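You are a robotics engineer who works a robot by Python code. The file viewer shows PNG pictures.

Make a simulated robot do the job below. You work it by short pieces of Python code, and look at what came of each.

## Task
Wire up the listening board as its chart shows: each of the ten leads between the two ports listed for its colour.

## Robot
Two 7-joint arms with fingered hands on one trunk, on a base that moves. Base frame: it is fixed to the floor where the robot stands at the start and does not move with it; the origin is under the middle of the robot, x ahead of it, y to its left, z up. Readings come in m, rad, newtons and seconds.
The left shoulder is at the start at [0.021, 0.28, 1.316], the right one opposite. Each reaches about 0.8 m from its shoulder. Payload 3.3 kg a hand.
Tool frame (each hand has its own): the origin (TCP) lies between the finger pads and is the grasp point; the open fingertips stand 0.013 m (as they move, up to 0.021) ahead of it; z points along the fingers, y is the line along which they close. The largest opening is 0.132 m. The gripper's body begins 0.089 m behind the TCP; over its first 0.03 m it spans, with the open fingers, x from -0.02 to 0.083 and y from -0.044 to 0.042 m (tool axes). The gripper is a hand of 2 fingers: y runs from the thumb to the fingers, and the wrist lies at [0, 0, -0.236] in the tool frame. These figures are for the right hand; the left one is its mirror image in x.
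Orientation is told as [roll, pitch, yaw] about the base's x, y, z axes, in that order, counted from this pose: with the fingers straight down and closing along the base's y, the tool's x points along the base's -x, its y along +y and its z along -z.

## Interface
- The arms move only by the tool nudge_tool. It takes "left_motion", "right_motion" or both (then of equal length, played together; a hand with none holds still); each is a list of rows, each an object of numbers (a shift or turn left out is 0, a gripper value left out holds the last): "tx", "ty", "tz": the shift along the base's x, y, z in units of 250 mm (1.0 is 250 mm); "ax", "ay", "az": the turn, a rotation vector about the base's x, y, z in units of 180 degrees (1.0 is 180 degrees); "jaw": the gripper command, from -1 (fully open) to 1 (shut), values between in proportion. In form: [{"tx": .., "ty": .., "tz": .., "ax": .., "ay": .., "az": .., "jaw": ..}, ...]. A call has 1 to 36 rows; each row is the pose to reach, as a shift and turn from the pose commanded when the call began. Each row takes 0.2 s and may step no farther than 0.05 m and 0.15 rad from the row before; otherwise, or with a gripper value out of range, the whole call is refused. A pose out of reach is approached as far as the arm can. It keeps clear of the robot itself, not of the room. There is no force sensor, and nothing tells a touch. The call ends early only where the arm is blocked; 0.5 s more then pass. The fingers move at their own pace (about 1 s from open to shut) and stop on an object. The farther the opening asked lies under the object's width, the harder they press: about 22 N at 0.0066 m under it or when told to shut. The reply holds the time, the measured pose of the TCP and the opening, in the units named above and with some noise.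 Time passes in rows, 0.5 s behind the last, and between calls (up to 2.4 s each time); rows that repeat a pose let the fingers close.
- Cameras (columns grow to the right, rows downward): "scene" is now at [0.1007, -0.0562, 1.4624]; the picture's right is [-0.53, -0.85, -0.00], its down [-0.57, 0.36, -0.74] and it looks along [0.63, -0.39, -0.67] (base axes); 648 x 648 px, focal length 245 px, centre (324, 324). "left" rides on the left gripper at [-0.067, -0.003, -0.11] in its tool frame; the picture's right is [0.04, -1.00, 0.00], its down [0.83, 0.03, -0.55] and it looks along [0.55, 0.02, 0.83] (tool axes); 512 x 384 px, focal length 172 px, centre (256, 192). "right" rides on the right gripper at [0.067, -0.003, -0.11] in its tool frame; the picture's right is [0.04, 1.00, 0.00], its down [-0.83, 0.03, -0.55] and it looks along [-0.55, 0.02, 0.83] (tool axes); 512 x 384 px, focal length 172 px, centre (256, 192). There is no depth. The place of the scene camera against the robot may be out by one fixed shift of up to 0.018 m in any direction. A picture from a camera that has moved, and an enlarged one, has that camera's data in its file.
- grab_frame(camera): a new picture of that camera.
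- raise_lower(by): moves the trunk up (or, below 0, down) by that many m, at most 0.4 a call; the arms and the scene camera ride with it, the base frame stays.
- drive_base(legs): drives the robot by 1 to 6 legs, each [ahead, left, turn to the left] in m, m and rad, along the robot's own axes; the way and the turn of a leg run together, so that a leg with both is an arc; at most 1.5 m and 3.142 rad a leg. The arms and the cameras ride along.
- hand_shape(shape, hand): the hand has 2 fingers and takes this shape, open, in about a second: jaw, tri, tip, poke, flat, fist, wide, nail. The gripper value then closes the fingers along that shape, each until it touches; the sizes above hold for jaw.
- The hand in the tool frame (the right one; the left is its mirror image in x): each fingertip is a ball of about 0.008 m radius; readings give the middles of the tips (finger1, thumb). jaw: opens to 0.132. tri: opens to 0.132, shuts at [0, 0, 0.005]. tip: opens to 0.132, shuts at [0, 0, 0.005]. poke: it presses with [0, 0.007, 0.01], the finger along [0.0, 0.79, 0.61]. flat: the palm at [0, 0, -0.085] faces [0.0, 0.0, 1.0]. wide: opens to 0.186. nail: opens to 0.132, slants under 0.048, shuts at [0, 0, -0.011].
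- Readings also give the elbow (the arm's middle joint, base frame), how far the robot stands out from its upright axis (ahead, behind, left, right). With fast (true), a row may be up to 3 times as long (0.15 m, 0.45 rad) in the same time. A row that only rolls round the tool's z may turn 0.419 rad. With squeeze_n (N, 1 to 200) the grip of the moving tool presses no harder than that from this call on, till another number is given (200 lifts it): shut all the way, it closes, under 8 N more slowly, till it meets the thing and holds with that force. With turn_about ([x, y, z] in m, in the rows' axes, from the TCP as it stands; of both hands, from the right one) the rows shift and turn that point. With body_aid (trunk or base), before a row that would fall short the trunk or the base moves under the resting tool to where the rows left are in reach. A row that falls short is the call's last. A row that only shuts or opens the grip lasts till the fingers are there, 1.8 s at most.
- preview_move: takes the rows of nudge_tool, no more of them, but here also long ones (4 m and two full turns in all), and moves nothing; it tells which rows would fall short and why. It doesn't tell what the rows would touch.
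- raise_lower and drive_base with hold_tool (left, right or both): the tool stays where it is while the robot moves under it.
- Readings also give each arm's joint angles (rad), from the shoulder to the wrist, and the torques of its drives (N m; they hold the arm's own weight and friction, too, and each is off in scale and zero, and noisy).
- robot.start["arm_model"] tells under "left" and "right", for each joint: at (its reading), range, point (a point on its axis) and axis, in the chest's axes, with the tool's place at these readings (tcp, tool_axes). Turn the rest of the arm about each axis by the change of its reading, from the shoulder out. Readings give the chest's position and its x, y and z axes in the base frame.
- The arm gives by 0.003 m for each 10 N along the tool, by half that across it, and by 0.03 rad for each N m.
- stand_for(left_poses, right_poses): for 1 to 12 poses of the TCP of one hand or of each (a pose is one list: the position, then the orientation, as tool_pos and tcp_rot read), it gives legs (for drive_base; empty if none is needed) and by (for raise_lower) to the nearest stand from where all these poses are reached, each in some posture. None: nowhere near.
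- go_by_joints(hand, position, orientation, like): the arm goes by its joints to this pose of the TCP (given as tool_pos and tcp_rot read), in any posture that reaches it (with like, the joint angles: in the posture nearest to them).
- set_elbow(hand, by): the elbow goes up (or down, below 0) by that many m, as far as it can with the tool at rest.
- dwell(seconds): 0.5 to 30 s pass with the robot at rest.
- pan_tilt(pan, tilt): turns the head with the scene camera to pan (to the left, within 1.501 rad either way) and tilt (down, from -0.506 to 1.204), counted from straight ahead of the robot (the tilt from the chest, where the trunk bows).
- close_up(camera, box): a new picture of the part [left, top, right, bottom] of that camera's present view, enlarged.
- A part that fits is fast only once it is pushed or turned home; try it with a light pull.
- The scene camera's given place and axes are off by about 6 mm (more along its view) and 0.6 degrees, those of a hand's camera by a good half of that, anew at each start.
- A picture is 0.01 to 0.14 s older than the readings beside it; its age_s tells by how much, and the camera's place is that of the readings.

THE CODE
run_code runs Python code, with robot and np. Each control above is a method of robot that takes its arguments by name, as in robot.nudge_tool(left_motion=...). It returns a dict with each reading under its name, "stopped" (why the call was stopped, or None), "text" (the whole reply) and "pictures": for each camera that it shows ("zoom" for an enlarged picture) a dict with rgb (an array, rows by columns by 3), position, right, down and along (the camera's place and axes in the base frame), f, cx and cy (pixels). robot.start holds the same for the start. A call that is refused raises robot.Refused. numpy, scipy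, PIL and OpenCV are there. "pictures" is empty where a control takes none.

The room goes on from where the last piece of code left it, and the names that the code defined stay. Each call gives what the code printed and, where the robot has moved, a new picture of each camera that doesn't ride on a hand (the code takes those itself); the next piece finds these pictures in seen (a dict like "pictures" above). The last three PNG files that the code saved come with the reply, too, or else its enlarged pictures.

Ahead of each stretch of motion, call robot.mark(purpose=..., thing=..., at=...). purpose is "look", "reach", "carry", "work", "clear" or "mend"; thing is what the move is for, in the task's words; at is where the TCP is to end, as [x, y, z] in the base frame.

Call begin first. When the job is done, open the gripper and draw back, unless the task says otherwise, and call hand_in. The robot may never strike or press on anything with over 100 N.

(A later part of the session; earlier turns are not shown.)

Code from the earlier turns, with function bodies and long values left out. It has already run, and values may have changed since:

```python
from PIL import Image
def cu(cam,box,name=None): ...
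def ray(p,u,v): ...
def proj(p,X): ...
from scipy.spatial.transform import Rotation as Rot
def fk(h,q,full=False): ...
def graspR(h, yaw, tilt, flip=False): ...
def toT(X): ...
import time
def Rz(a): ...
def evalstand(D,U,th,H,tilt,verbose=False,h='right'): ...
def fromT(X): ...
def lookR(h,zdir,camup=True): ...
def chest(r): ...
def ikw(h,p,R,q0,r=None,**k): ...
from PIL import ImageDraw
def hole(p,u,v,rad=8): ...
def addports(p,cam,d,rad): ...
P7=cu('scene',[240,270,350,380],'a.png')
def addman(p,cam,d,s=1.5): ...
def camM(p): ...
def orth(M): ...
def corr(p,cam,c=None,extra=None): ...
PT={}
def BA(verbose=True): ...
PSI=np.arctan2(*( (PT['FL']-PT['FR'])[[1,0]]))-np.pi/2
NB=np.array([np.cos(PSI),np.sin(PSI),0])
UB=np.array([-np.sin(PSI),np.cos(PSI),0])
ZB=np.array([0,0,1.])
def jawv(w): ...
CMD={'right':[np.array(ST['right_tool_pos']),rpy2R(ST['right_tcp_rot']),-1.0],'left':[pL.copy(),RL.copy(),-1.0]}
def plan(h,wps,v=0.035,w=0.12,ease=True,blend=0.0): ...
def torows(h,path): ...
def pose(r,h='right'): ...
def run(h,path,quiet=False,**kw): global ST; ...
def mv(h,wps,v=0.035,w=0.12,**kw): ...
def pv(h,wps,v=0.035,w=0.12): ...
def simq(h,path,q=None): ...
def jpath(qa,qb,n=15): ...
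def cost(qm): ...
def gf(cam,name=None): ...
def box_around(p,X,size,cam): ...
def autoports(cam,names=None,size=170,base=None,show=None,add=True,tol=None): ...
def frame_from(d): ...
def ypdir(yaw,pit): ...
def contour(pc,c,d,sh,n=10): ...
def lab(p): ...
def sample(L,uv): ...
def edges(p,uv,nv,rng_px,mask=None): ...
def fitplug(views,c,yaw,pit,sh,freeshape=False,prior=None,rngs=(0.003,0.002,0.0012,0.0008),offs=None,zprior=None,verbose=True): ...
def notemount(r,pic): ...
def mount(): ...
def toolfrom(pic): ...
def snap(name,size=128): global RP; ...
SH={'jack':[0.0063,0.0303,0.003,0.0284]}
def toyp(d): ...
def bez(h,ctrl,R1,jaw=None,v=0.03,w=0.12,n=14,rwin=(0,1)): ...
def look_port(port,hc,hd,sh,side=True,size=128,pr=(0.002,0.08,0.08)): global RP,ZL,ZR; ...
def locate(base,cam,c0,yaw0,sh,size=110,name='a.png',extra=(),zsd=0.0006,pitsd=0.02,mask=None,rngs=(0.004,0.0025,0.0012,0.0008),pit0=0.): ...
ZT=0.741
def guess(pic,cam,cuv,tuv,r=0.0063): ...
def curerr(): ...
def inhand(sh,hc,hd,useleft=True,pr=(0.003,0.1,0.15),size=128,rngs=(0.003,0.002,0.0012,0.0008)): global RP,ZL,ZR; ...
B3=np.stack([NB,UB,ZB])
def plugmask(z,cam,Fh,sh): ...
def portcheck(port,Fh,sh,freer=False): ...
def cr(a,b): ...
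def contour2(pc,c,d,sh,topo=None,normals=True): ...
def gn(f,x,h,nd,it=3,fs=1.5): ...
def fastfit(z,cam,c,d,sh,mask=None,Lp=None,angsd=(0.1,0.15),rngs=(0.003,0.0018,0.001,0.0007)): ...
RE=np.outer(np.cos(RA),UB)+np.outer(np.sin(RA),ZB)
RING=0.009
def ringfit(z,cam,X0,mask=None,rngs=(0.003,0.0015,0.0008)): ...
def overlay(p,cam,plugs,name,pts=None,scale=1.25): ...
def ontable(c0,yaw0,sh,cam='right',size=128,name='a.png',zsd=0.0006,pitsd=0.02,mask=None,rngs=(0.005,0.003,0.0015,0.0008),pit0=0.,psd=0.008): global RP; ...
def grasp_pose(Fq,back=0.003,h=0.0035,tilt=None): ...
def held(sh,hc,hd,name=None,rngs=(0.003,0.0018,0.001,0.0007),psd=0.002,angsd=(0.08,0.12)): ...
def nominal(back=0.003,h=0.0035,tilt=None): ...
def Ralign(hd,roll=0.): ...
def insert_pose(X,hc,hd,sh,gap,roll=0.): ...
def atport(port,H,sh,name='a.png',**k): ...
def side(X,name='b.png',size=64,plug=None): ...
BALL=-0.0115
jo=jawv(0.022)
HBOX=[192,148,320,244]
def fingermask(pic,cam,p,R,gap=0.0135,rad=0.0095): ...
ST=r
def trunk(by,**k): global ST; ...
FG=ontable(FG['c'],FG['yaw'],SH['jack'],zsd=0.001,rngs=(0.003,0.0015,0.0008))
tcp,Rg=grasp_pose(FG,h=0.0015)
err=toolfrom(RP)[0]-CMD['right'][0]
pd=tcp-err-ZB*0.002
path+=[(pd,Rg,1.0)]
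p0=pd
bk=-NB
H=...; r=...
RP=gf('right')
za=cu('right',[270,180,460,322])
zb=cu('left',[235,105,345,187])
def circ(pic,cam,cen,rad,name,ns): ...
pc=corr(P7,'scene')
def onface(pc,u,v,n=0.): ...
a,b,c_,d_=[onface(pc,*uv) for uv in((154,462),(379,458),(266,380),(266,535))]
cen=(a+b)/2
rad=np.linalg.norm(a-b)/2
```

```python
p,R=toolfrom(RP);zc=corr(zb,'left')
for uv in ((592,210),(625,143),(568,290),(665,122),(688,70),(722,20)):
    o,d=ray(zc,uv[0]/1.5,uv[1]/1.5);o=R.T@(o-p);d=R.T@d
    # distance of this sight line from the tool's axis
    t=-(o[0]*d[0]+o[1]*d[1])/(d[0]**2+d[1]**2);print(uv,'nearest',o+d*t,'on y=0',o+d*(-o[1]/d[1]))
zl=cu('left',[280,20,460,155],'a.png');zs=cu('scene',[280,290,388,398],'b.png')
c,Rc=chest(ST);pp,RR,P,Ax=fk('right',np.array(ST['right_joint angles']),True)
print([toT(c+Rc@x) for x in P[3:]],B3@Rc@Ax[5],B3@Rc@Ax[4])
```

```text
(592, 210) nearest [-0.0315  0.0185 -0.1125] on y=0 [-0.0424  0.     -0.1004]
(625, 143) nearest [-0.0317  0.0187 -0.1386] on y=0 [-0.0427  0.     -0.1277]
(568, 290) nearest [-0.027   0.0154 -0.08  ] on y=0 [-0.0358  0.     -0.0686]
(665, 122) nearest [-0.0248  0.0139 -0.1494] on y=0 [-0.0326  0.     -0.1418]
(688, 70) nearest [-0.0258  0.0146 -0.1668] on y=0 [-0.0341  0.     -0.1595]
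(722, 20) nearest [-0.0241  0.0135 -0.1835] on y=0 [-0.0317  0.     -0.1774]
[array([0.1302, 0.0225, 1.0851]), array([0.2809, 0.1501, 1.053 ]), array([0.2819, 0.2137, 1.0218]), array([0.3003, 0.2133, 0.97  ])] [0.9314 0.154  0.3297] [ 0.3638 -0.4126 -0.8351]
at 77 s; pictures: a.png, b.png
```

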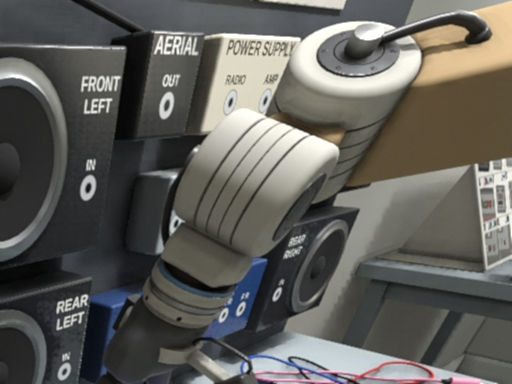

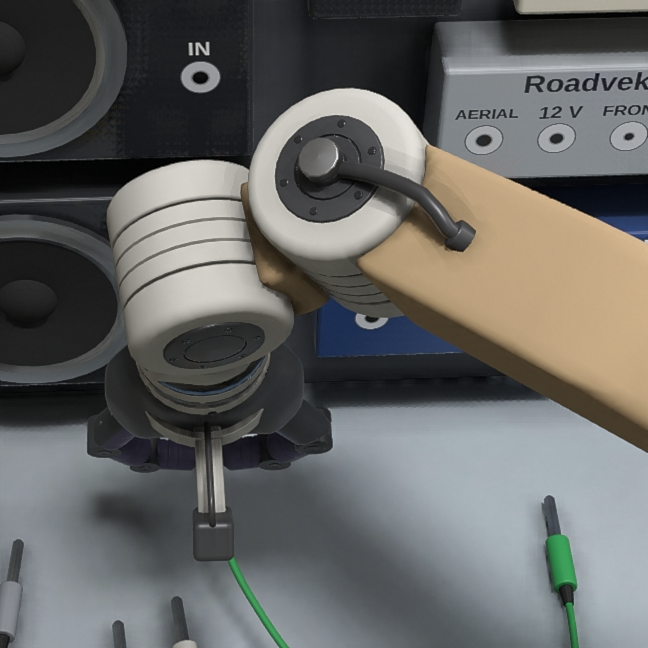

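```python
err=toolfrom(H['z'])[0]-CMD['right'][0]
pi,Ri=insert_pose(PT['RL'],H['hc'],H['hd'],SH['jack'],0.010)
r=mv('right',[(pi-err,Ri)],v=0.012,w=0.1)
H=atport('RL',H,SH['jack'])
side(PT['RL']-NB*0.03,plug=H)
H=atport('RL',H,SH['jack'],'c.png')
```

```text
t 78.6 n 5 T [0.3683 0.211  0.8354] err mm [0.5 0.1 0.5] rot [-0.001 -0.     0.004] gap 0.0095 q [ 0.78  0.25 -0.4   0.99 -1.03 -1.29  0.2 ]
held: out 0.5 along -0.9 y -0.2 mm tilt 8.3 yaw 4.2 inl 24 34 38
ring inl 33 seen-map [-0.5  0. ] | dir [0.985 0.043 0.167] tip-port mm [-13.5   2.2   6.5]
held: out 5.8 along -1.0 y -0.2 mm tilt -5.6 yaw 1.2 inl 28 36 40
ring inl 33 seen-map [-0.  -0.1] | dir [ 0.917 -0.009  0.399] tip-port mm [-14.1  -0.5  11.8]
at 80 s; pictures: scene, a.png, b.png, c.png
```

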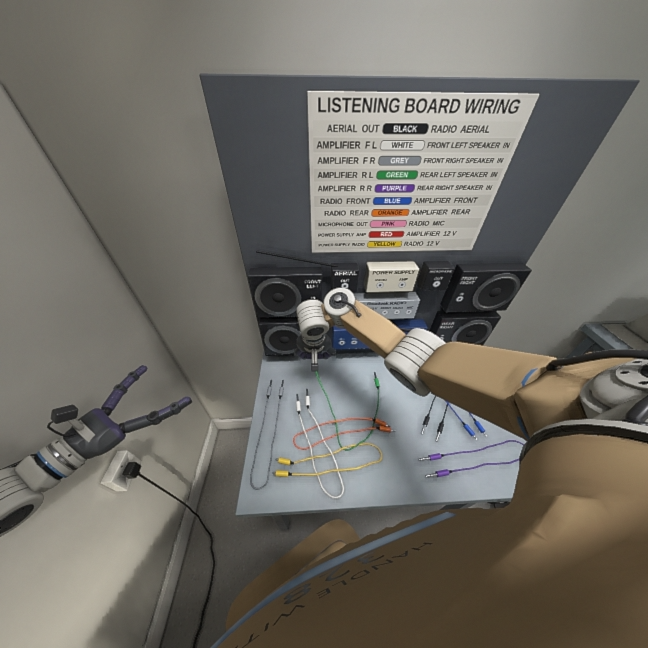

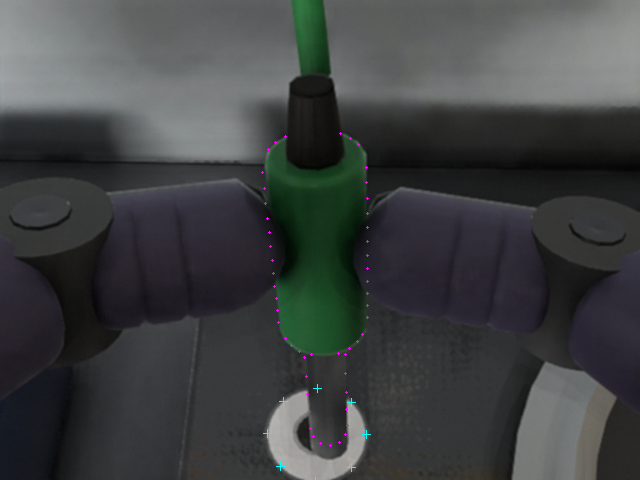

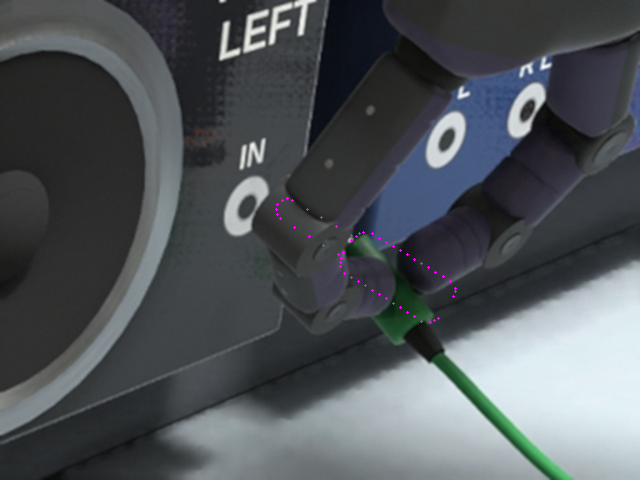

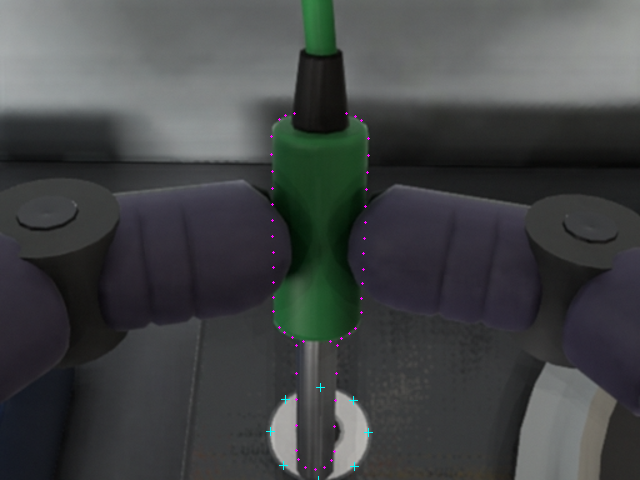

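```python
H=held(SH['jack'],H['hc'],H['hd'],'a.png',psd=0.004,rngs=(0.004,0.003,0.0018,0.001))
zl=cu('left',[290,120,470,255],'b.png');zs=cu('scene',[270,350,410,505],'c.png')
```

```text
held: out 7.1 along -1.0 y -0.2 mm tilt -10.4 yaw 1.2 inl 28 36 41
at 80 s; pictures: a.png, b.png, c.png
```

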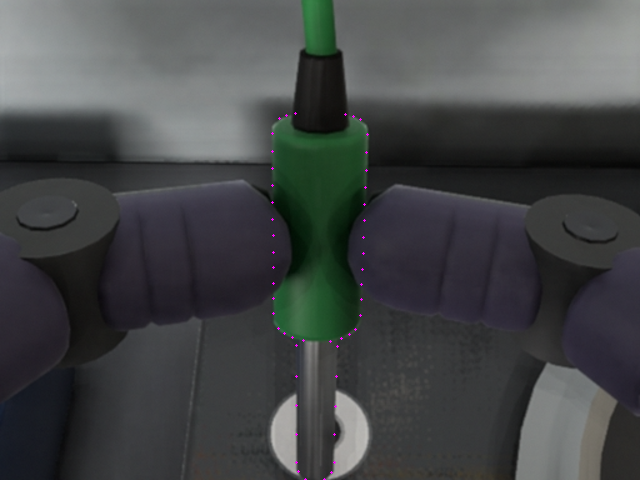

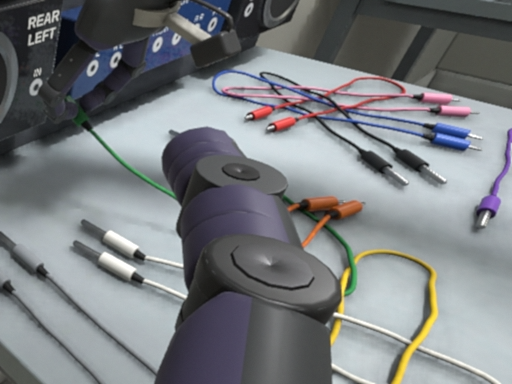

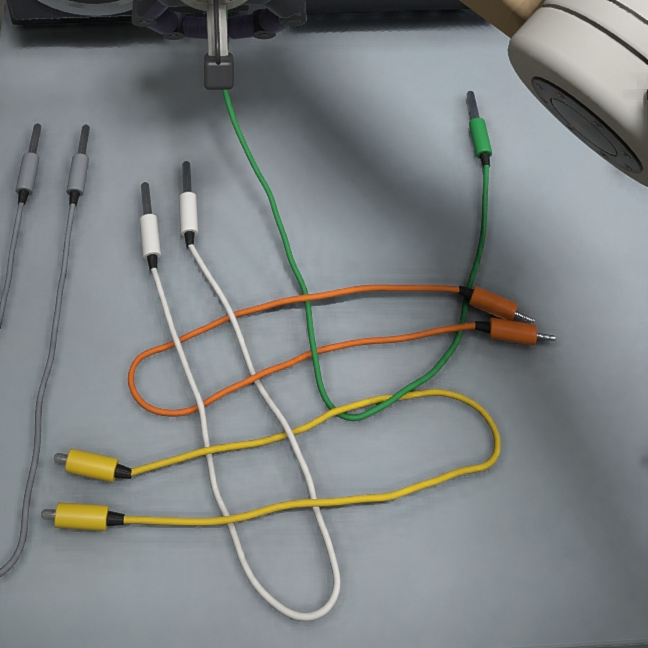

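```python
TILT=np.radians(13)
Rg=graspR('right',PSI+0.15,TILT);gc=fromT((0.345,0.185,ZT+0.013));tcp=gc-Rg[:,2]*BALL
robot.mark(purpose='mend',thing='green lead, first plug: level it on the table',at=tcp.tolist())
p0=CMD['right'][0]
wps=bez('right',[p0-NB*0.012-ZB*0.01,tcp+ZB*0.04,tcp+ZB*0.015],Rg)+[(tcp,Rg,None,0.006)]
r=mv('right',wps,v=0.014)
RP=gf('right','a.png');Z=cu('right',HBOX,'b.png')
```

```text
t 82.7 n 10 T [0.3488 0.1851 0.7433] err mm [ 1.  -0.8  0.5] rot [-0.    -0.001  0.002] gap 0.0 q [ 0.73  0.3  -0.59  0.77 -0.8  -0.95 -0.11]
at 83 s; pictures: scene, a.png, b.png
```

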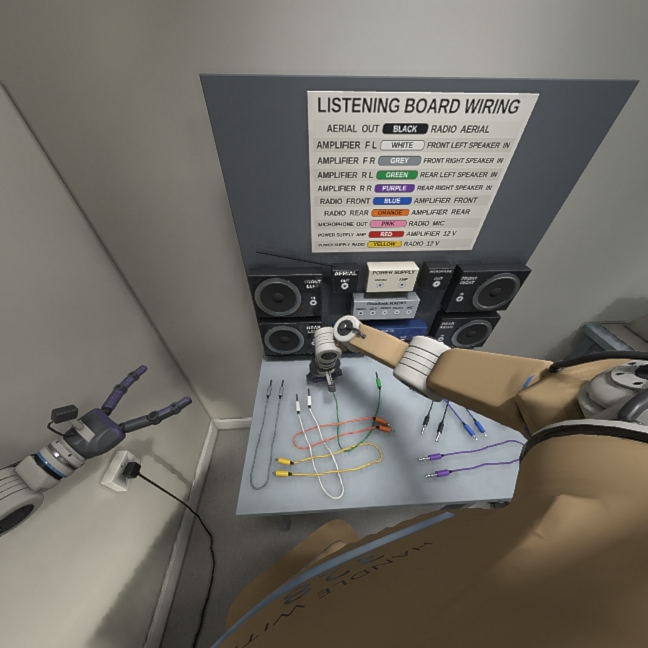

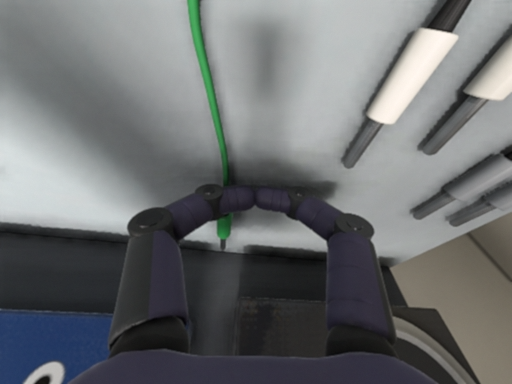

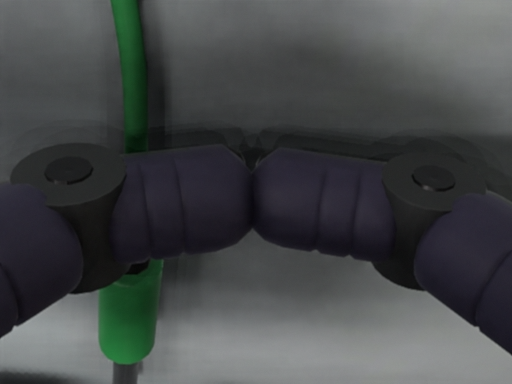

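```python
c0,y0=guess(RP,'right',(224,226),(222,249));print(toT(c0),y0-PSI)
robot.mark(purpose='mend',thing='green lead, first plug: pick it up again',at=c0.tolist())
tcp,Rg=grasp_pose(dict(c=c0,yaw=y0),back=0.005,h=0.0015);p0=CMD['right'][0];p1=tcp-Rg[:,2]*0.026
r=mv('right',bez('right',[p0+ZB*0.03,p1],Rg,jaw=jo),v=0.009);r=run('right',[(p1,Rg,jo)]) if r['right_finger_gap']<0.02 else r
FG=ontable(c0,y0,SH['jack'],zsd=0.001)
```

```text
[0.394  0.1644 0.7473] 0.003008433540913902
t 85.0 n 8 T [0.3854 0.1637 0.7612] err mm [-0.6 -0.5 -1.7] rot [0.    0.003 0.004] gap 0.0207 q [ 0.84  0.29 -0.52  0.58 -0.76 -0.95 -0.14]
plug T [0.3885 0.1642 0.7491] yaw-board 0.026 pit 0.038 inl 46 50 53
at 85 s; pictures: scene, a.png
```

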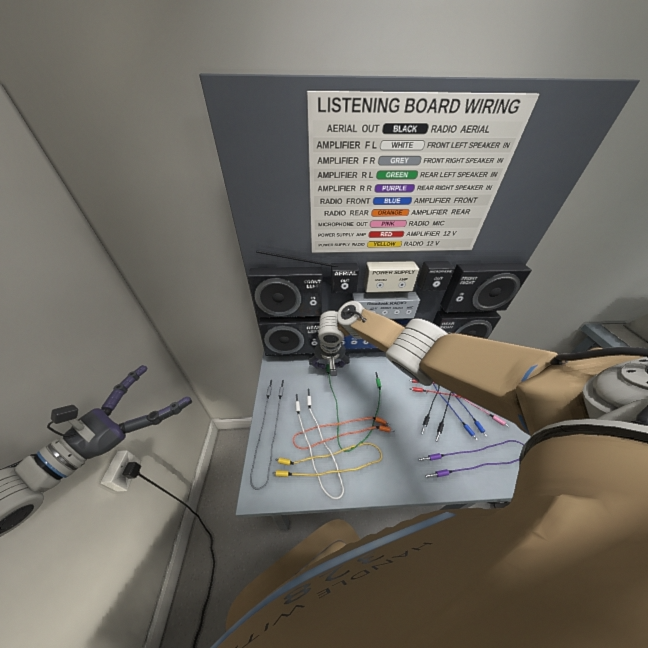

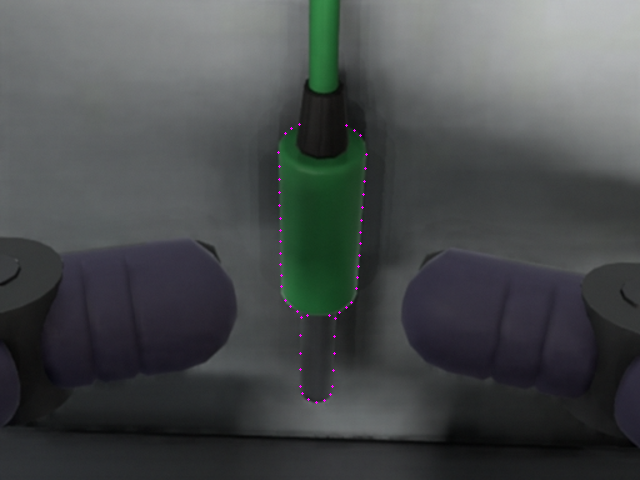

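```python
FG=ontable(FG['c']-ZB*0.0015,FG['yaw'],SH['jack'],zsd=0.0006,pitsd=0.004,pit0=0.01,rngs=(0.003,0.0015,0.0008),name=None)
tcp,Rg=grasp_pose(FG,back=0.005,h=0.0012);err=toolfrom(RP)[0]-CMD['right'][0];pd=tcp-err-ZB*0.0025
path=plan('right',[(pd-Rg[:,2]*0.007,Rg,jo,0.009),(pd,Rg,jo,0.004)]);path+=[(pd,Rg,1.0)]
r=run('right',path,squeeze_n=15);print(r['right_fingertips'],r['right_joint torques'])
HBOX=[192,156,320,252]
H=held(SH['jack'],*nominal(back=0.005,h=0.0012),'a.png')
p0=pd;bk=-NB
r=run('right',[(p0+ZB*0.004,Rg,1.0),(p0+ZB*0.010+bk*0.004,Rg,1.0),(p0+ZB*0.016+bk*0.012,Rg,1.0),(p0+ZB*0.022+bk*0.02,Rg,1.0)])
H=held(SH['jack'],H['hc'],H['hd'],'b.png');time.sleep(2)
H=held(SH['jack'],H['hc'],H['hd'],'c.png')
```

```text
plug T [0.388  0.1642 0.7496] yaw-board 0.028 pit 0.019 inl 42 50 53
t 87.0 n 6 T [0.3859 0.1664 0.7376] err mm [ 0.4  1.2 -0.8] rot [0.002 0.002 0.002] gap 0.0127 q [ 0.88  0.22 -0.55  0.37 -0.6  -0.83 -0.31]
[[0.0003, 0.0141, -0.0112], [-0.0007, -0.0136, -0.0123]] [12.66, 2.53, 1.23, 3.02, 0.14, -0.21, 0.12]
held: out 0.7 along 4.7 y 1.8 mm tilt 12.7 yaw 3.8 inl 35 37 38
t 88.3 n 4 T [0.3671 0.1659 0.7599] err mm [ 1.3  0.1 -0.5] rot [-0.     0.002  0.001] gap 0.0086 q [ 0.76  0.32 -0.52  0.77 -0.85 -1.   -0.02]
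held: out 2.4 along 6.2 y 0.8 mm tilt 9.4 yaw 2.4 inl 33 37 39
held: out 2.3 along 6.2 y 0.8 mm tilt 9.5 yaw 2.4 inl 34 38 39
at 88 s; pictures: scene, a.png, b.png, c.png
```

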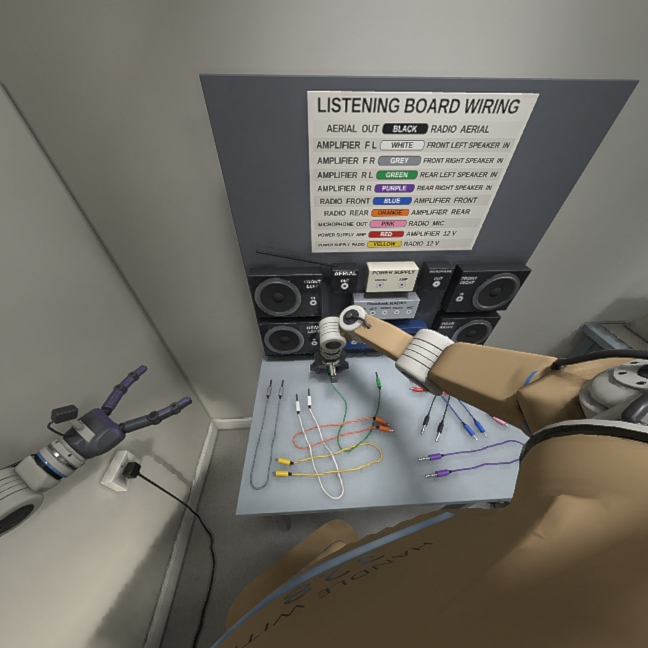

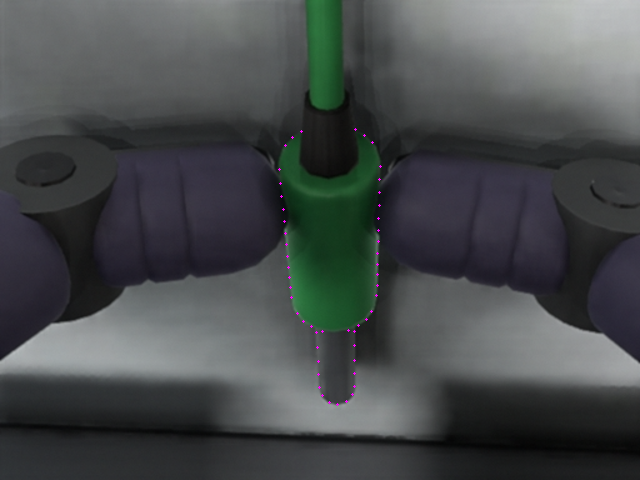

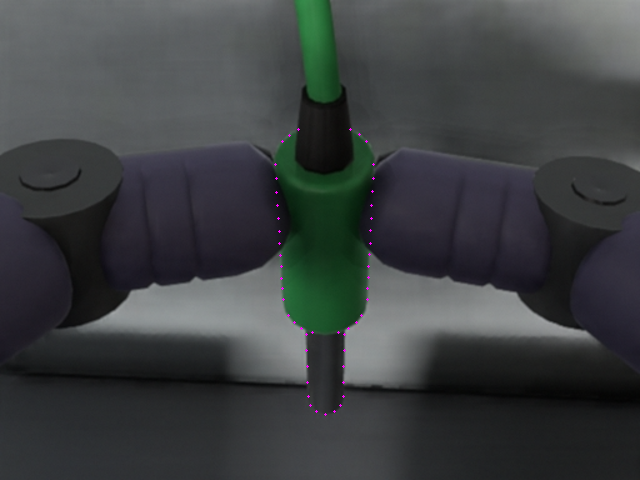

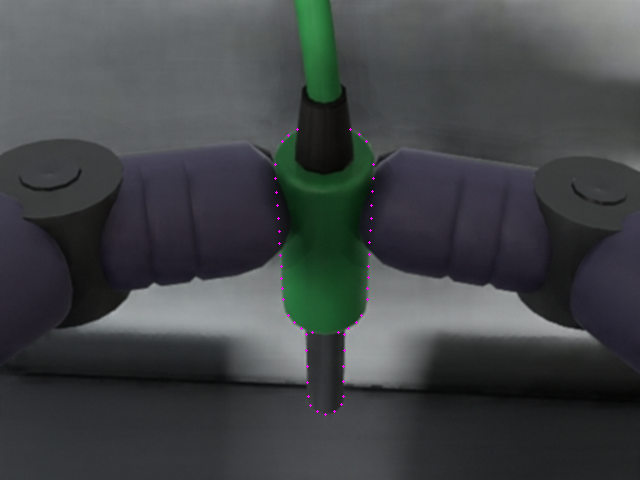

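```python
err=toolfrom(H['z'])[0]-CMD['right'][0]
pi,Ri=insert_pose(PT['RL'],H['hc'],H['hd'],SH['jack'],0.010)
robot.mark(purpose='carry',thing='green lead to REAR LEFT speaker IN',at=(pi+NB*0.038).tolist())
p0=CMD['right'][0]
r=mv('right',bez('right',[p0+ZB*0.03-NB*0.008,pi-NB*0.008,pi],Ri),v=0.012,w=0.1)
HBOX=[184,160,328,268]
H=atport('RL',H,SH['jack'])
side(PT['RL']-NB*0.03,plug=H);time.sleep(2)
H=atport('RL',H,SH['jack'],'c.png')
```

```text
t 90.6 n 9 T [0.361  0.2099 0.8363] err mm [-1.   0.5  0.3] rot [-0.001  0.003  0.002] gap 0.0083 q [ 0.91  0.2  -0.32  0.72 -1.13 -1.26  0.18]
held: out 2.2 along 5.8 y 0.5 mm tilt 6.6 yaw 2.7 inl 35 39 40
ring inl 41 seen-map [-0.5 -0.1] | dir [0.999 0.008 0.048] tip-port mm [-11.8   0.7   2.5]
held: out 2.0 along 5.6 y 0.5 mm tilt 5.7 yaw 2.7 inl 38 40 40
ring inl 41 seen-map [-0.3  0. ] | dir [0.998 0.007 0.063] tip-port mm [-12.    0.3   3.2]
at 92 s; pictures: scene, a.png, b.png, c.png
```

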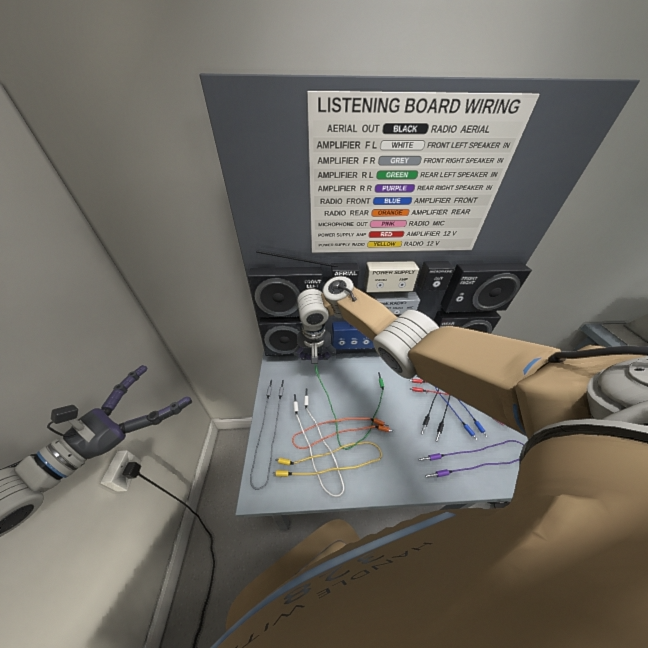

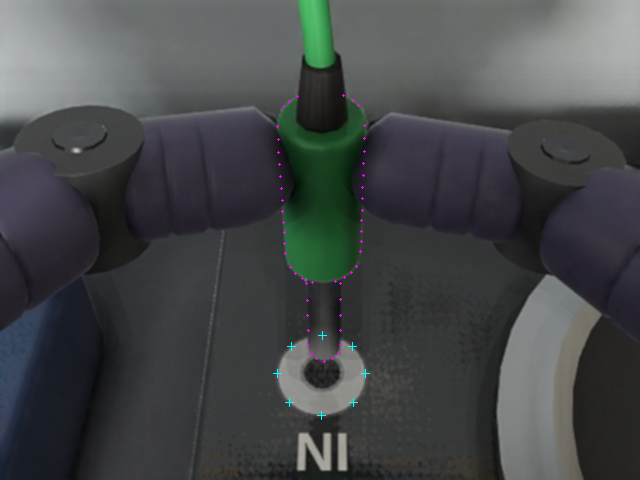

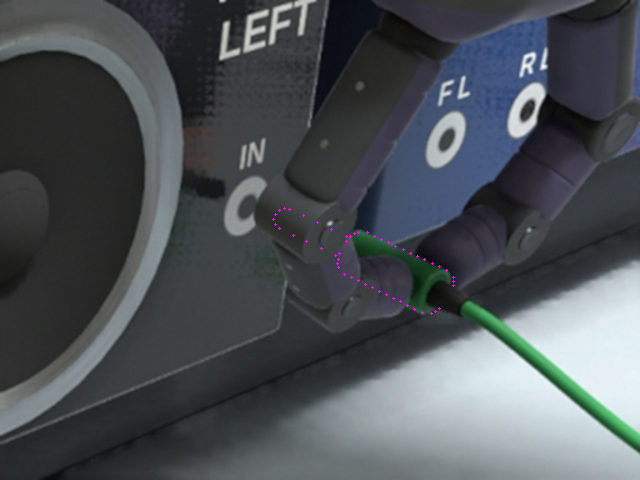

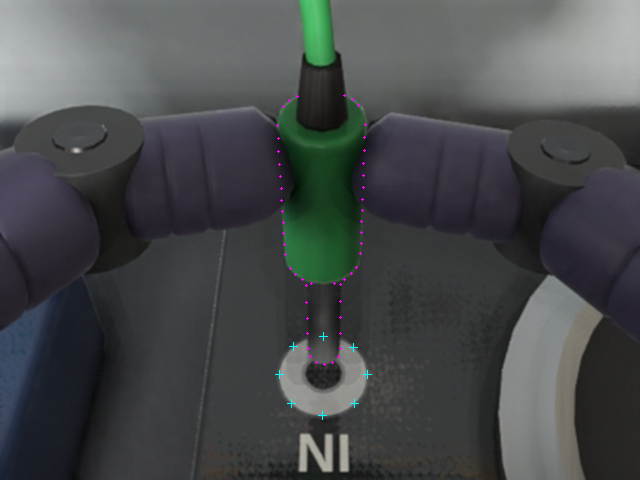

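```python
H=atport('RL',H,SH['jack'],None)
def tipmove(H,want,v=0.005,**k):
    """shift the hand so that the tip comes to want=(n,u,z) from the port"""
    dlt=B3.T@(np.array(want)-H['e']);return mv('right',[(CMD['right'][0]+dlt,None)],v=v,**k)
r=tipmove(H,(-0.002,0,0))
H=atport('RL',H,SH['jack'])
side(PT['RL']-NB*0.03,plug=H);
```

```text
held: out 2.3 along 5.9 y 0.4 mm tilt 5.6 yaw 2.7 inl 36 39 40
ring inl 41 seen-map [-0.3  0. ] | dir [0.998 0.007 0.066] tip-port mm [-11.7   0.3   3.1]
t 93.3 n 3 T [0.3721 0.2107 0.8325] err mm [ 0.7  1.1 -0.4] rot [-0.001  0.003  0.002] gap 0.0083 q [ 0.95  0.2  -0.36  0.63 -1.03 -1.21  0.09]
held: out 2.7 along 5.4 y 0.5 mm tilt 2.3 yaw 2.6 inl 32 37 40
ring inl 42 seen-map [0.  0.7] | dir [0.992 0.004 0.123] tip-port mm [-1.3  0.6  2.6]
at 94 s; pictures: scene, a.png, b.png
```

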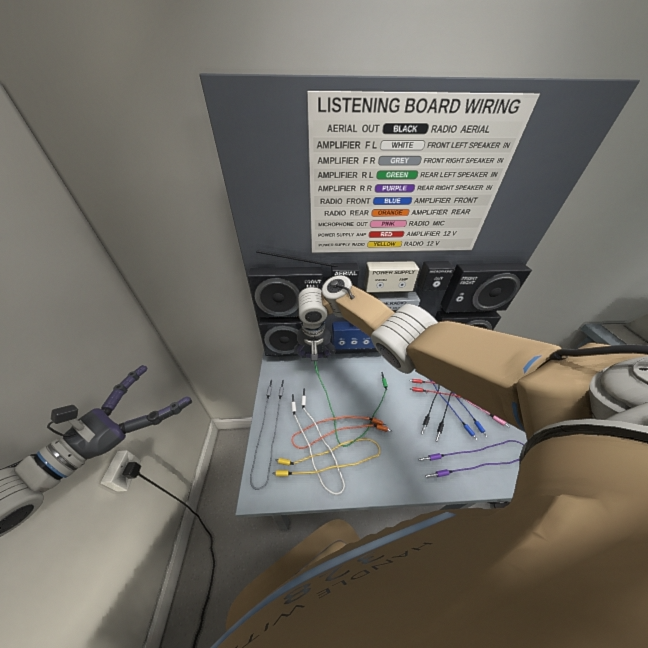

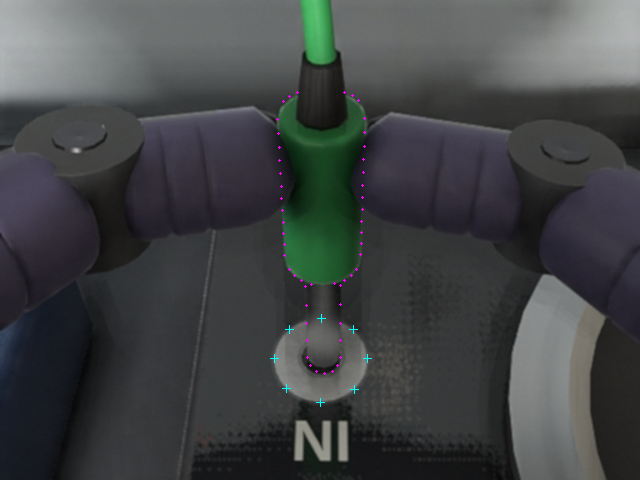

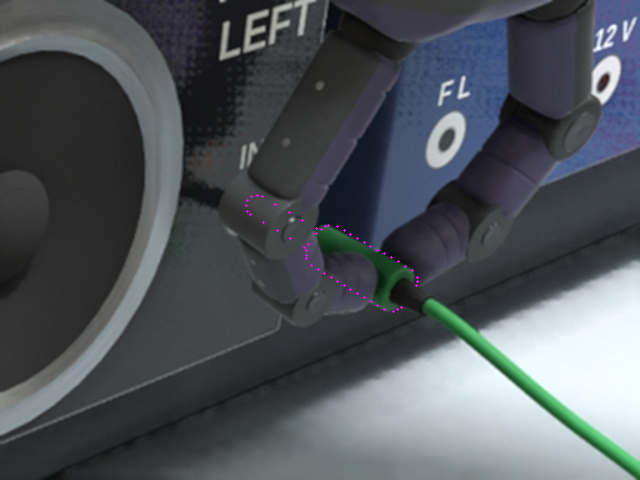

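```python
sh=SH['jack'];t_=np.radians(5.6);hd=np.array([-np.cos(t_),np.radians(2.7),np.sin(t_)]);hd/=np.linalg.norm(hd)
hc=np.array([0,0.0004,BALL])+hd*0.0058+np.array([hd[2],0,-hd[0]])*0.0022
c=H['p']+H['R']@hc;tip=c+H['R']@hd*(sh[1]/2+sh[3]);e=B3@(tip-H['X']);ec=B3@(c-H['X']);print(e*1000,ec*1000)
robot.mark(purpose='work',thing='green plug into REAR LEFT speaker IN',at=(CMD['right'][0]+NB*0.03).tolist())
p0=CMD['right'][0];Ri=CMD['right'][1]
a=p0+B3.T@np.array([0.003,-e[1],-e[2]]);b=p0+B3.T@np.array([0.014,-ec[1],-ec[2]])
r=run('right',[(a,Ri,1.0),(a+NB*0.003,Ri,1.0),(a*0.35+b*0.65,Ri,1.0),(b,Ri,1.0)]);print(r['right_joint torques'])
H['hc'],H['hd']=hc,hd
def held_body(sh,H0,name='a.png',port=None,**k):
    """fit without the pin's end (it is in or near the hole)"""
    Z=cu('right',HBOX);p,R=toolfrom(Z);m2=fingermask(Z,'right',p,R,gap=sh[0]+0.007);zc=corr(Z,'right')
    uvp=proj(zc,PT[port]);rp=0.0105*zc['f']/((PT[port]-zc['position'])@zc['along'])
    c=p+R@H0['hc'];d=R@H0['hd'];uf=proj(zc,c+d*(sh[1]/2+0.006));ax=proj(zc,c+d*0.03)-proj(zc,c);ax/=np.linalg.norm(ax)
    mask=lambda uv,nv:m2(uv,nv)|(((uv-uf)@ax>0)&((np.linalg.norm(uv-uvp,axis=1)<rp)|((uv-uvp)@ax>0)))
    Fh=fastfit(Z,'right',c,d,sh,mask,Lp=np.eye(3)/0.002,angsd=(0.05,0.05),**k)
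    hc,hd=R.T@(Fh['c']-p),R.T@Fh['d'];dn=np.array([hd[2],0,-hd[0]]);o=hc-np.array([0,0,BALL])
    Fh.update(hc=hc,hd=hd,p=p,R=R,z=Z,h=o@dn)
    m1=plugmask(Z,'right',Fh,sh);X,rr,nin=ringfit(Z,'right',PT[port],lambda uv,nv:m1(uv,nv)|m2(uv,nv),rngs=(0.002,0.001));Fh['X']=X;Fh['nin']=nin
    Fh['e']=B3@(Fh['c']+Fh['d']*(sh[1]/2+sh[3])-X);Fh['ef']=B3@(Fh['c']+Fh['d']*sh[1]/2-X);Fh['ec']=B3@(Fh['c']-X)
    print('held: out %.1f along %.1f tilt %.1f yaw %.1f'%(o@dn*1000,o@hd*1000,np.degrees(np.arctan2(hd[2],-hd[0])),np.degrees(hd[1])),'inl',Fh['inl'],Fh['n'],'| ring',nin,np.round(B3@(X-PT[port])*1000,1)[1:],'dir',np.round(B3@Fh['d'],3)[1:],'tip',np.round(Fh['e']*1000,1),'body front',np.round(Fh['ef']*1000,1))
    if name:overlay(Z,'right',[(Fh['c'],Fh['d'],sh)],name,pts=[X+RING*e for e in RE[::6]])
    return Fh
H=held_body(sh,H,port='RL')
side(PT['RL']-NB*0.03,plug=H);zl=cu('left',[270,20,430,140],'c.png')
```

```text
[-0.7541  0.9132  0.3294] [-44.2101   0.6562  -2.5183]
t 95.0 n 4 T [0.3858 0.2107 0.8357] err mm [0.8 1.8 0.3] rot [-0.003  0.004  0.004] gap 0.0076 q [ 1.01  0.19 -0.38  0.52 -0.94 -1.17 -0.02]
[15.85, 2.79, 1.21, 5.2, 1.06, -0.02, 0.12]
held: out 1.5 along 5.4 tilt 7.9 yaw 0.1 inl 11 17 | ring 29 [0.3 1.3] dir [-0.038  0.026] tip [12.4 -0.8  1.9] body front [-16.    0.2   1.2]
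at 95 s; pictures: scene, a.png, b.png, c.png
```

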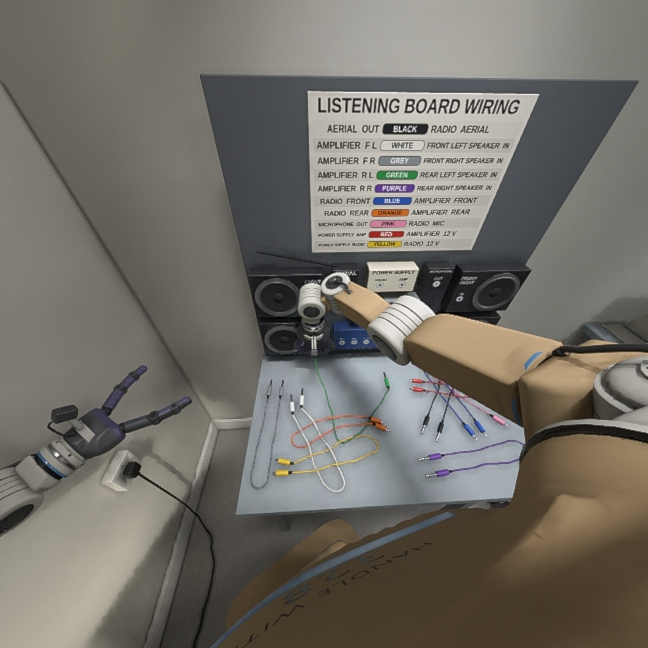

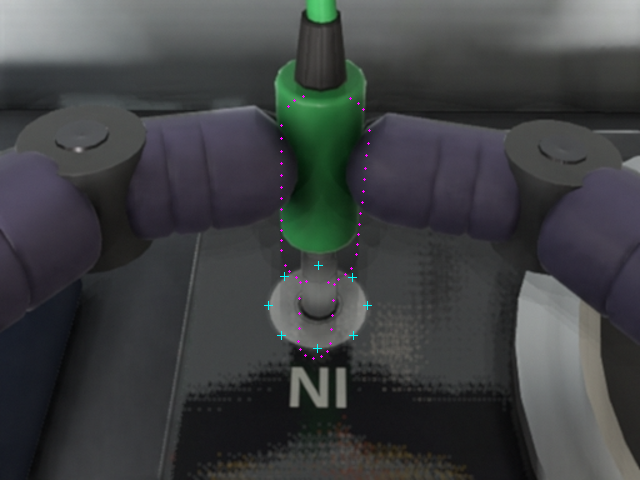

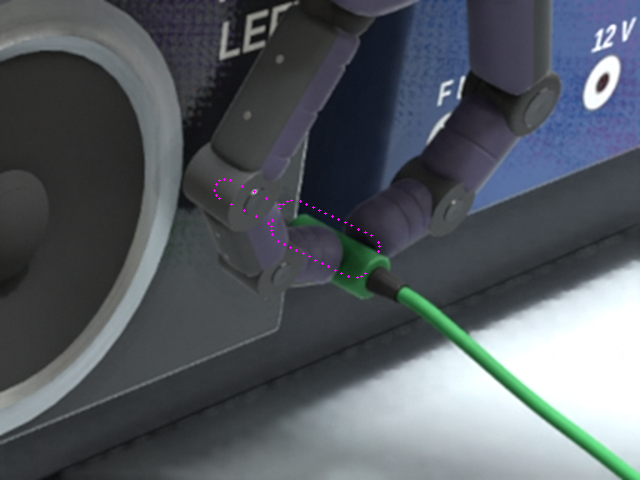

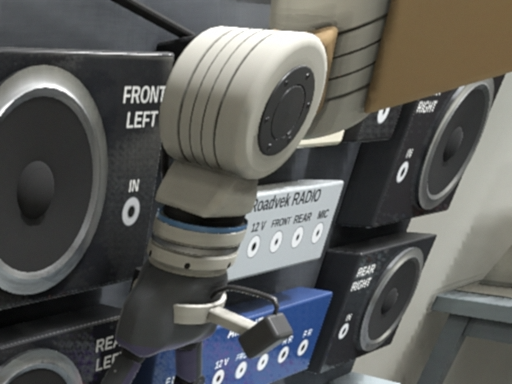

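```python
H2=dict(hc=hc-hd*0.0065+np.array([0,0,0.001]),hd=hd)
HBOX=[184,150,328,258]
H=held_body(sh,H2,port='RL',rngs=(0.003,0.002,0.001,0.0007))
H=held_body(sh,H,port='RL',rngs=(0.002,0.001,0.0007))
Zl=side(PT['RL']-NB*0.03,plug=H)
cu('right',[226,190,286,235],'c.png');print(ST['right_joint torques'])
```

```text
held: out 2.6 along -0.6 tilt 6.7 yaw 1.7 inl 19 22 | ring 41 [0.3 1.3] dir [-0.009  0.046] tip [6.4 0.1 1.4] body front [-22.    0.4   0.1]
held: out 2.7 along -0.6 tilt 6.7 yaw 1.6 inl 19 22 | ring 41 [0.3 1.3] dir [-0.01   0.046] tip [6.5 0.1 1.3] body front [-21.9   0.4  -0. ]
[15.85, 2.79, 1.21, 5.2, 1.06, -0.02, 0.12]
at 95 s; pictures: a.png, b.png, c.png
```

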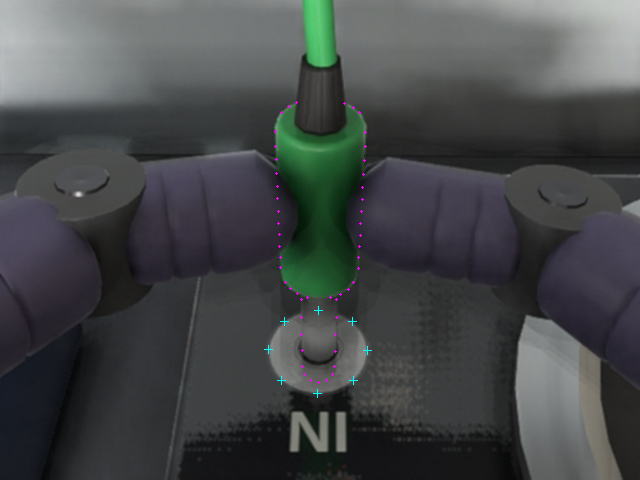

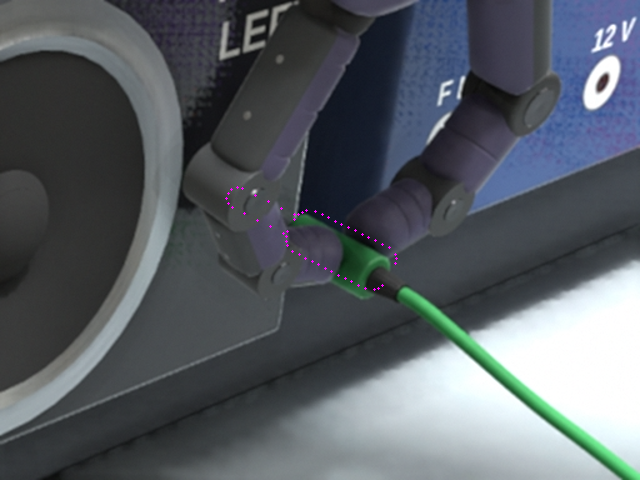

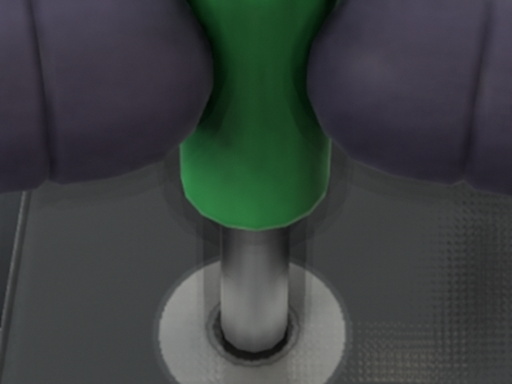

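```python
def about(X,rv,dp=np.zeros(3),base=None):
    p,R=(CMD['right'][0],CMD['right'][1]) if base is None else base
    Q=Rot.from_rotvec(rv).as_matrix();return X+Q@(p-X)+dp,Q@R
off=H['p']-CMD['right'][0]
rv=cr(H['d'],NB);print(B3@rv)
a,Ra=about(H['X']-off,rv)
r=run('right',[(a,Ra,1.0),(a+NB*0.002,Ra,1.0),(a+NB*0.0045,Ra,1.0),(a+NB*0.007,Ra,1.0)],squeeze_n=22);print(r['right_joint torques'])
H=held_body(sh,H,port='RL',rngs=(0.004,0.003,0.002,0.001,0.0007))
Zl=side(PT['RL']-NB*0.03,plug=H)
```

```text
[0.     0.0458 0.0105]
t 96.4 n 4 T [0.3901 0.2092 0.837 ] err mm [-1.8  1.7  0. ] rot [-0.002  0.007  0.004] gap 0.0065 q [ 1.1   0.15 -0.33  0.29 -0.77 -1.14 -0.25]
[17.86, 4.15, 0.84, 5.68, 1.73, 0.5, 0.08]
held: out 2.4 along -1.6 tilt 6.2 yaw 1.3 inl 17 24 | ring 34 [0.8 2. ] dir [-0.004  0.004] tip [13.   0.2 -0.4] body front [-15.4   0.3  -0.5]
at 97 s; pictures: scene, a.png, b.png
```

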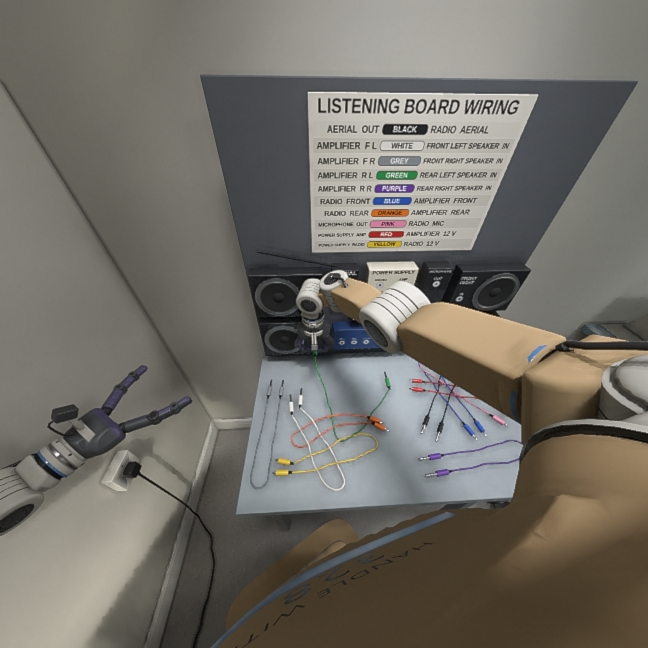

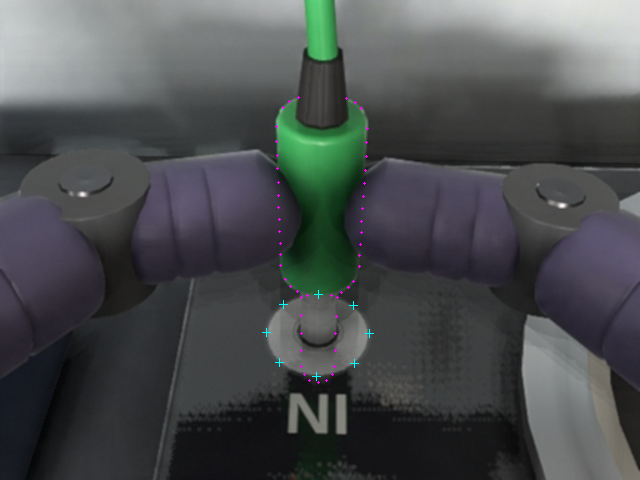

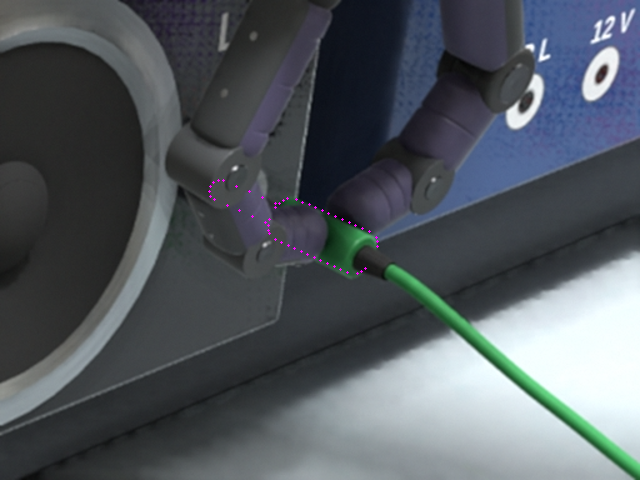

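```python
jr=jawv(0.020)
p0,R0_=CMD['right'][0].copy(),CMD['right'][1].copy()
r=run('right',[(p0-NB*0.001,R0_,1.0),(p0-NB*0.001,R0_,jr),(p0-NB*0.001,R0_,jr)]);print(r['right_fingertips'],r['right_joint torques'])
H=held_body(sh,H,port='RL',rngs=(0.003,0.002,0.001,0.0007))
off=H['p']-CMD['right'][0]
T2=np.radians(24);R2=graspR('right',PSI,T2)
gc=H['X']+NB*(H['ec'][0]-0.006)-ZB*0.001
p2=gc-R2[:,2]*BALL-off
r=mv('right',[(p2,R2,jr)],v=0.005,w=0.09);print(r['right_joint torques'])
hc2,hd2=nominal(back=0.006,h=-0.001,tilt=T2)
HBOX=[184,145,328,253]
H=held_body(sh,dict(hc=hc2,hd=hd2),port='RL',name='b.png',rngs=(0.003,0.002,0.001,0.0007))
Zl=side(PT['RL']-NB*0.03,'c.png',plug=H)
```

```text
t 98.8 n 3 T [0.3912 0.2075 0.8363] err mm [-0.5 -0.7 -0.7] rot [-0.002  0.007  0.001] gap 0.02 q [ 1.09  0.16 -0.34  0.33 -0.82 -1.14 -0.2 ]
[[-0.0001, 0.0174, -0.0115], [-0.0006, -0.0187, -0.0111]] [15.52, 1.33, 1.14, 3.89, 0.26, -0.12, 0.0]
held: out 2.1 along -1.8 tilt 7.2 yaw 2.1 inl 19 25 | ring 33 [-0.9 -0.1] dir [ 0.004 -0.011] tip [11.4  0.1  1.1] body front [-17.    0.    1.4]
t 101.0 n 5 T [0.3859 0.2104 0.8332] err mm [-0.8  0.8 -0.1] rot [-0.003  0.001  0.002] gap 0.02 q [ 0.81  0.32 -0.62  1.03 -0.93 -1.17  0.25]
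[13.56, 2.38, 2.95, 3.66, 0.47, -0.14, 0.03]
held: out -1.0 along 4.9 tilt 22.5 yaw 0.1 inl 12 16 | ring 33 [-1.2 -0.8] dir [0.    0.027] tip [10.6 -0.1  1.8] body front [-17.8  -0.1   1. ]
at 101 s; pictures: scene, a.png, b.png, c.png
```

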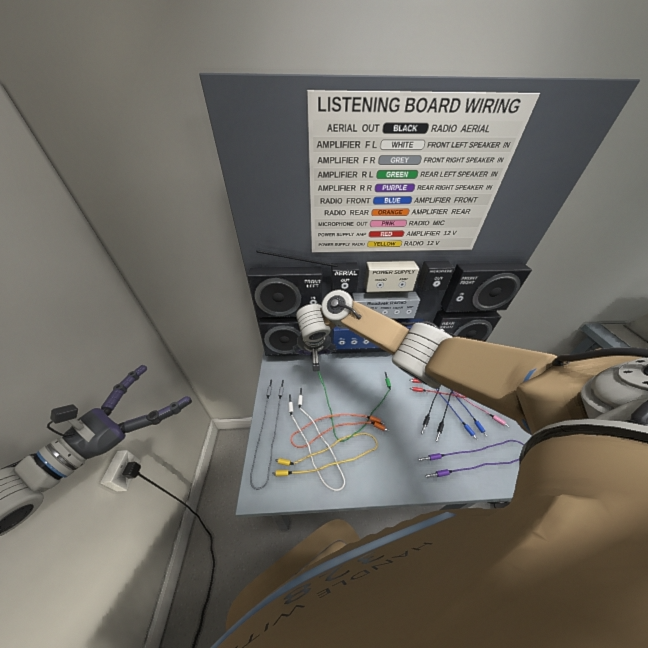

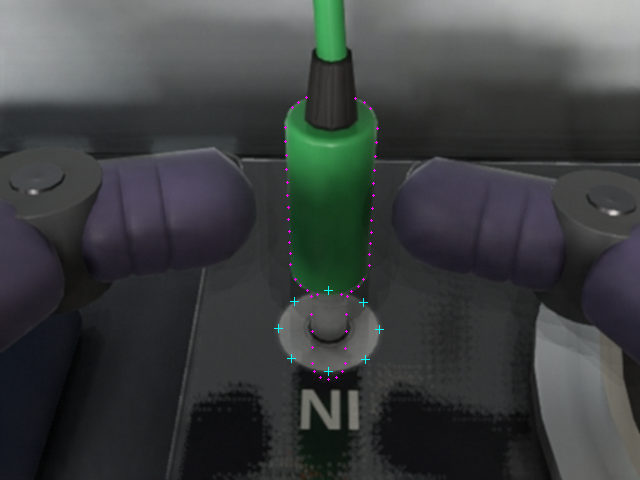

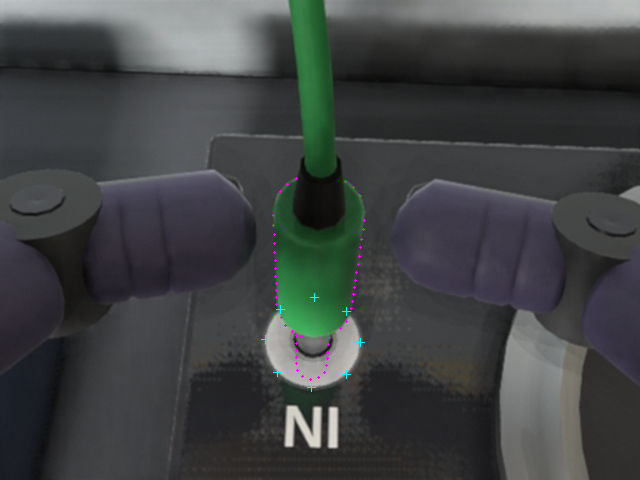

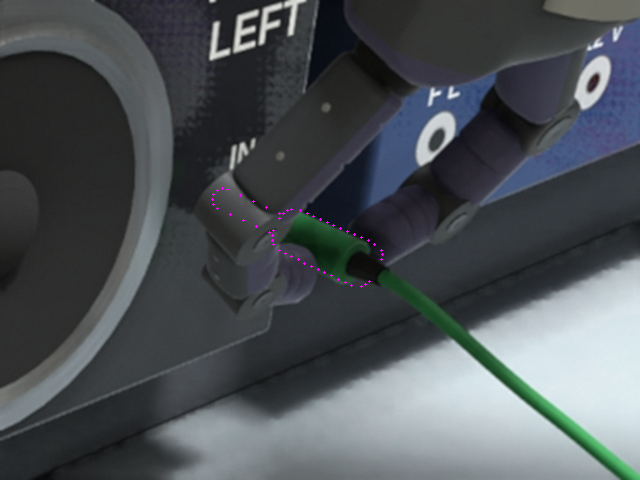

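```python
p0=CMD['right'][0]-UB*0.0006
path=[(p0,R2,jr),(p0,R2,1.0),(p0,R2,1.0),(p0,R2,1.0),(p0,R2,1.0)]+[(p0+NB*s,R2,1.0) for s in (0.002,0.006,0.010,0.014,0.017,0.0195)]
r=run('right',path);print(r['right_joint torques'])
H=held_body(sh,H,port='RL',rngs=(0.004,0.003,0.002,0.001,0.0007))
Zl=side(PT['RL']-NB*0.02,'b.png',plug=H)
```

```text
t 104.2 n 11 T [0.4032 0.2102 0.8321] err mm [-2.5  2.1 -1.2] rot [-0.005  0.002  0.003] gap 0.0083 q [ 0.86  0.31 -0.66  0.92 -0.87 -1.11  0.18]
[17.98, 4.41, 3.97, 4.29, 2.09, -0.32, 0.03]
held: out -6.5 along -0.0 tilt 22.0 yaw -4.0 inl 5 12 | ring 16 [-0.6 -0.4] dir [-0.069  0.034] tip [20.1 -3.6  7. ] body front [-8.2 -1.6  6.1]
at 105 s; pictures: scene, a.png, b.png
```

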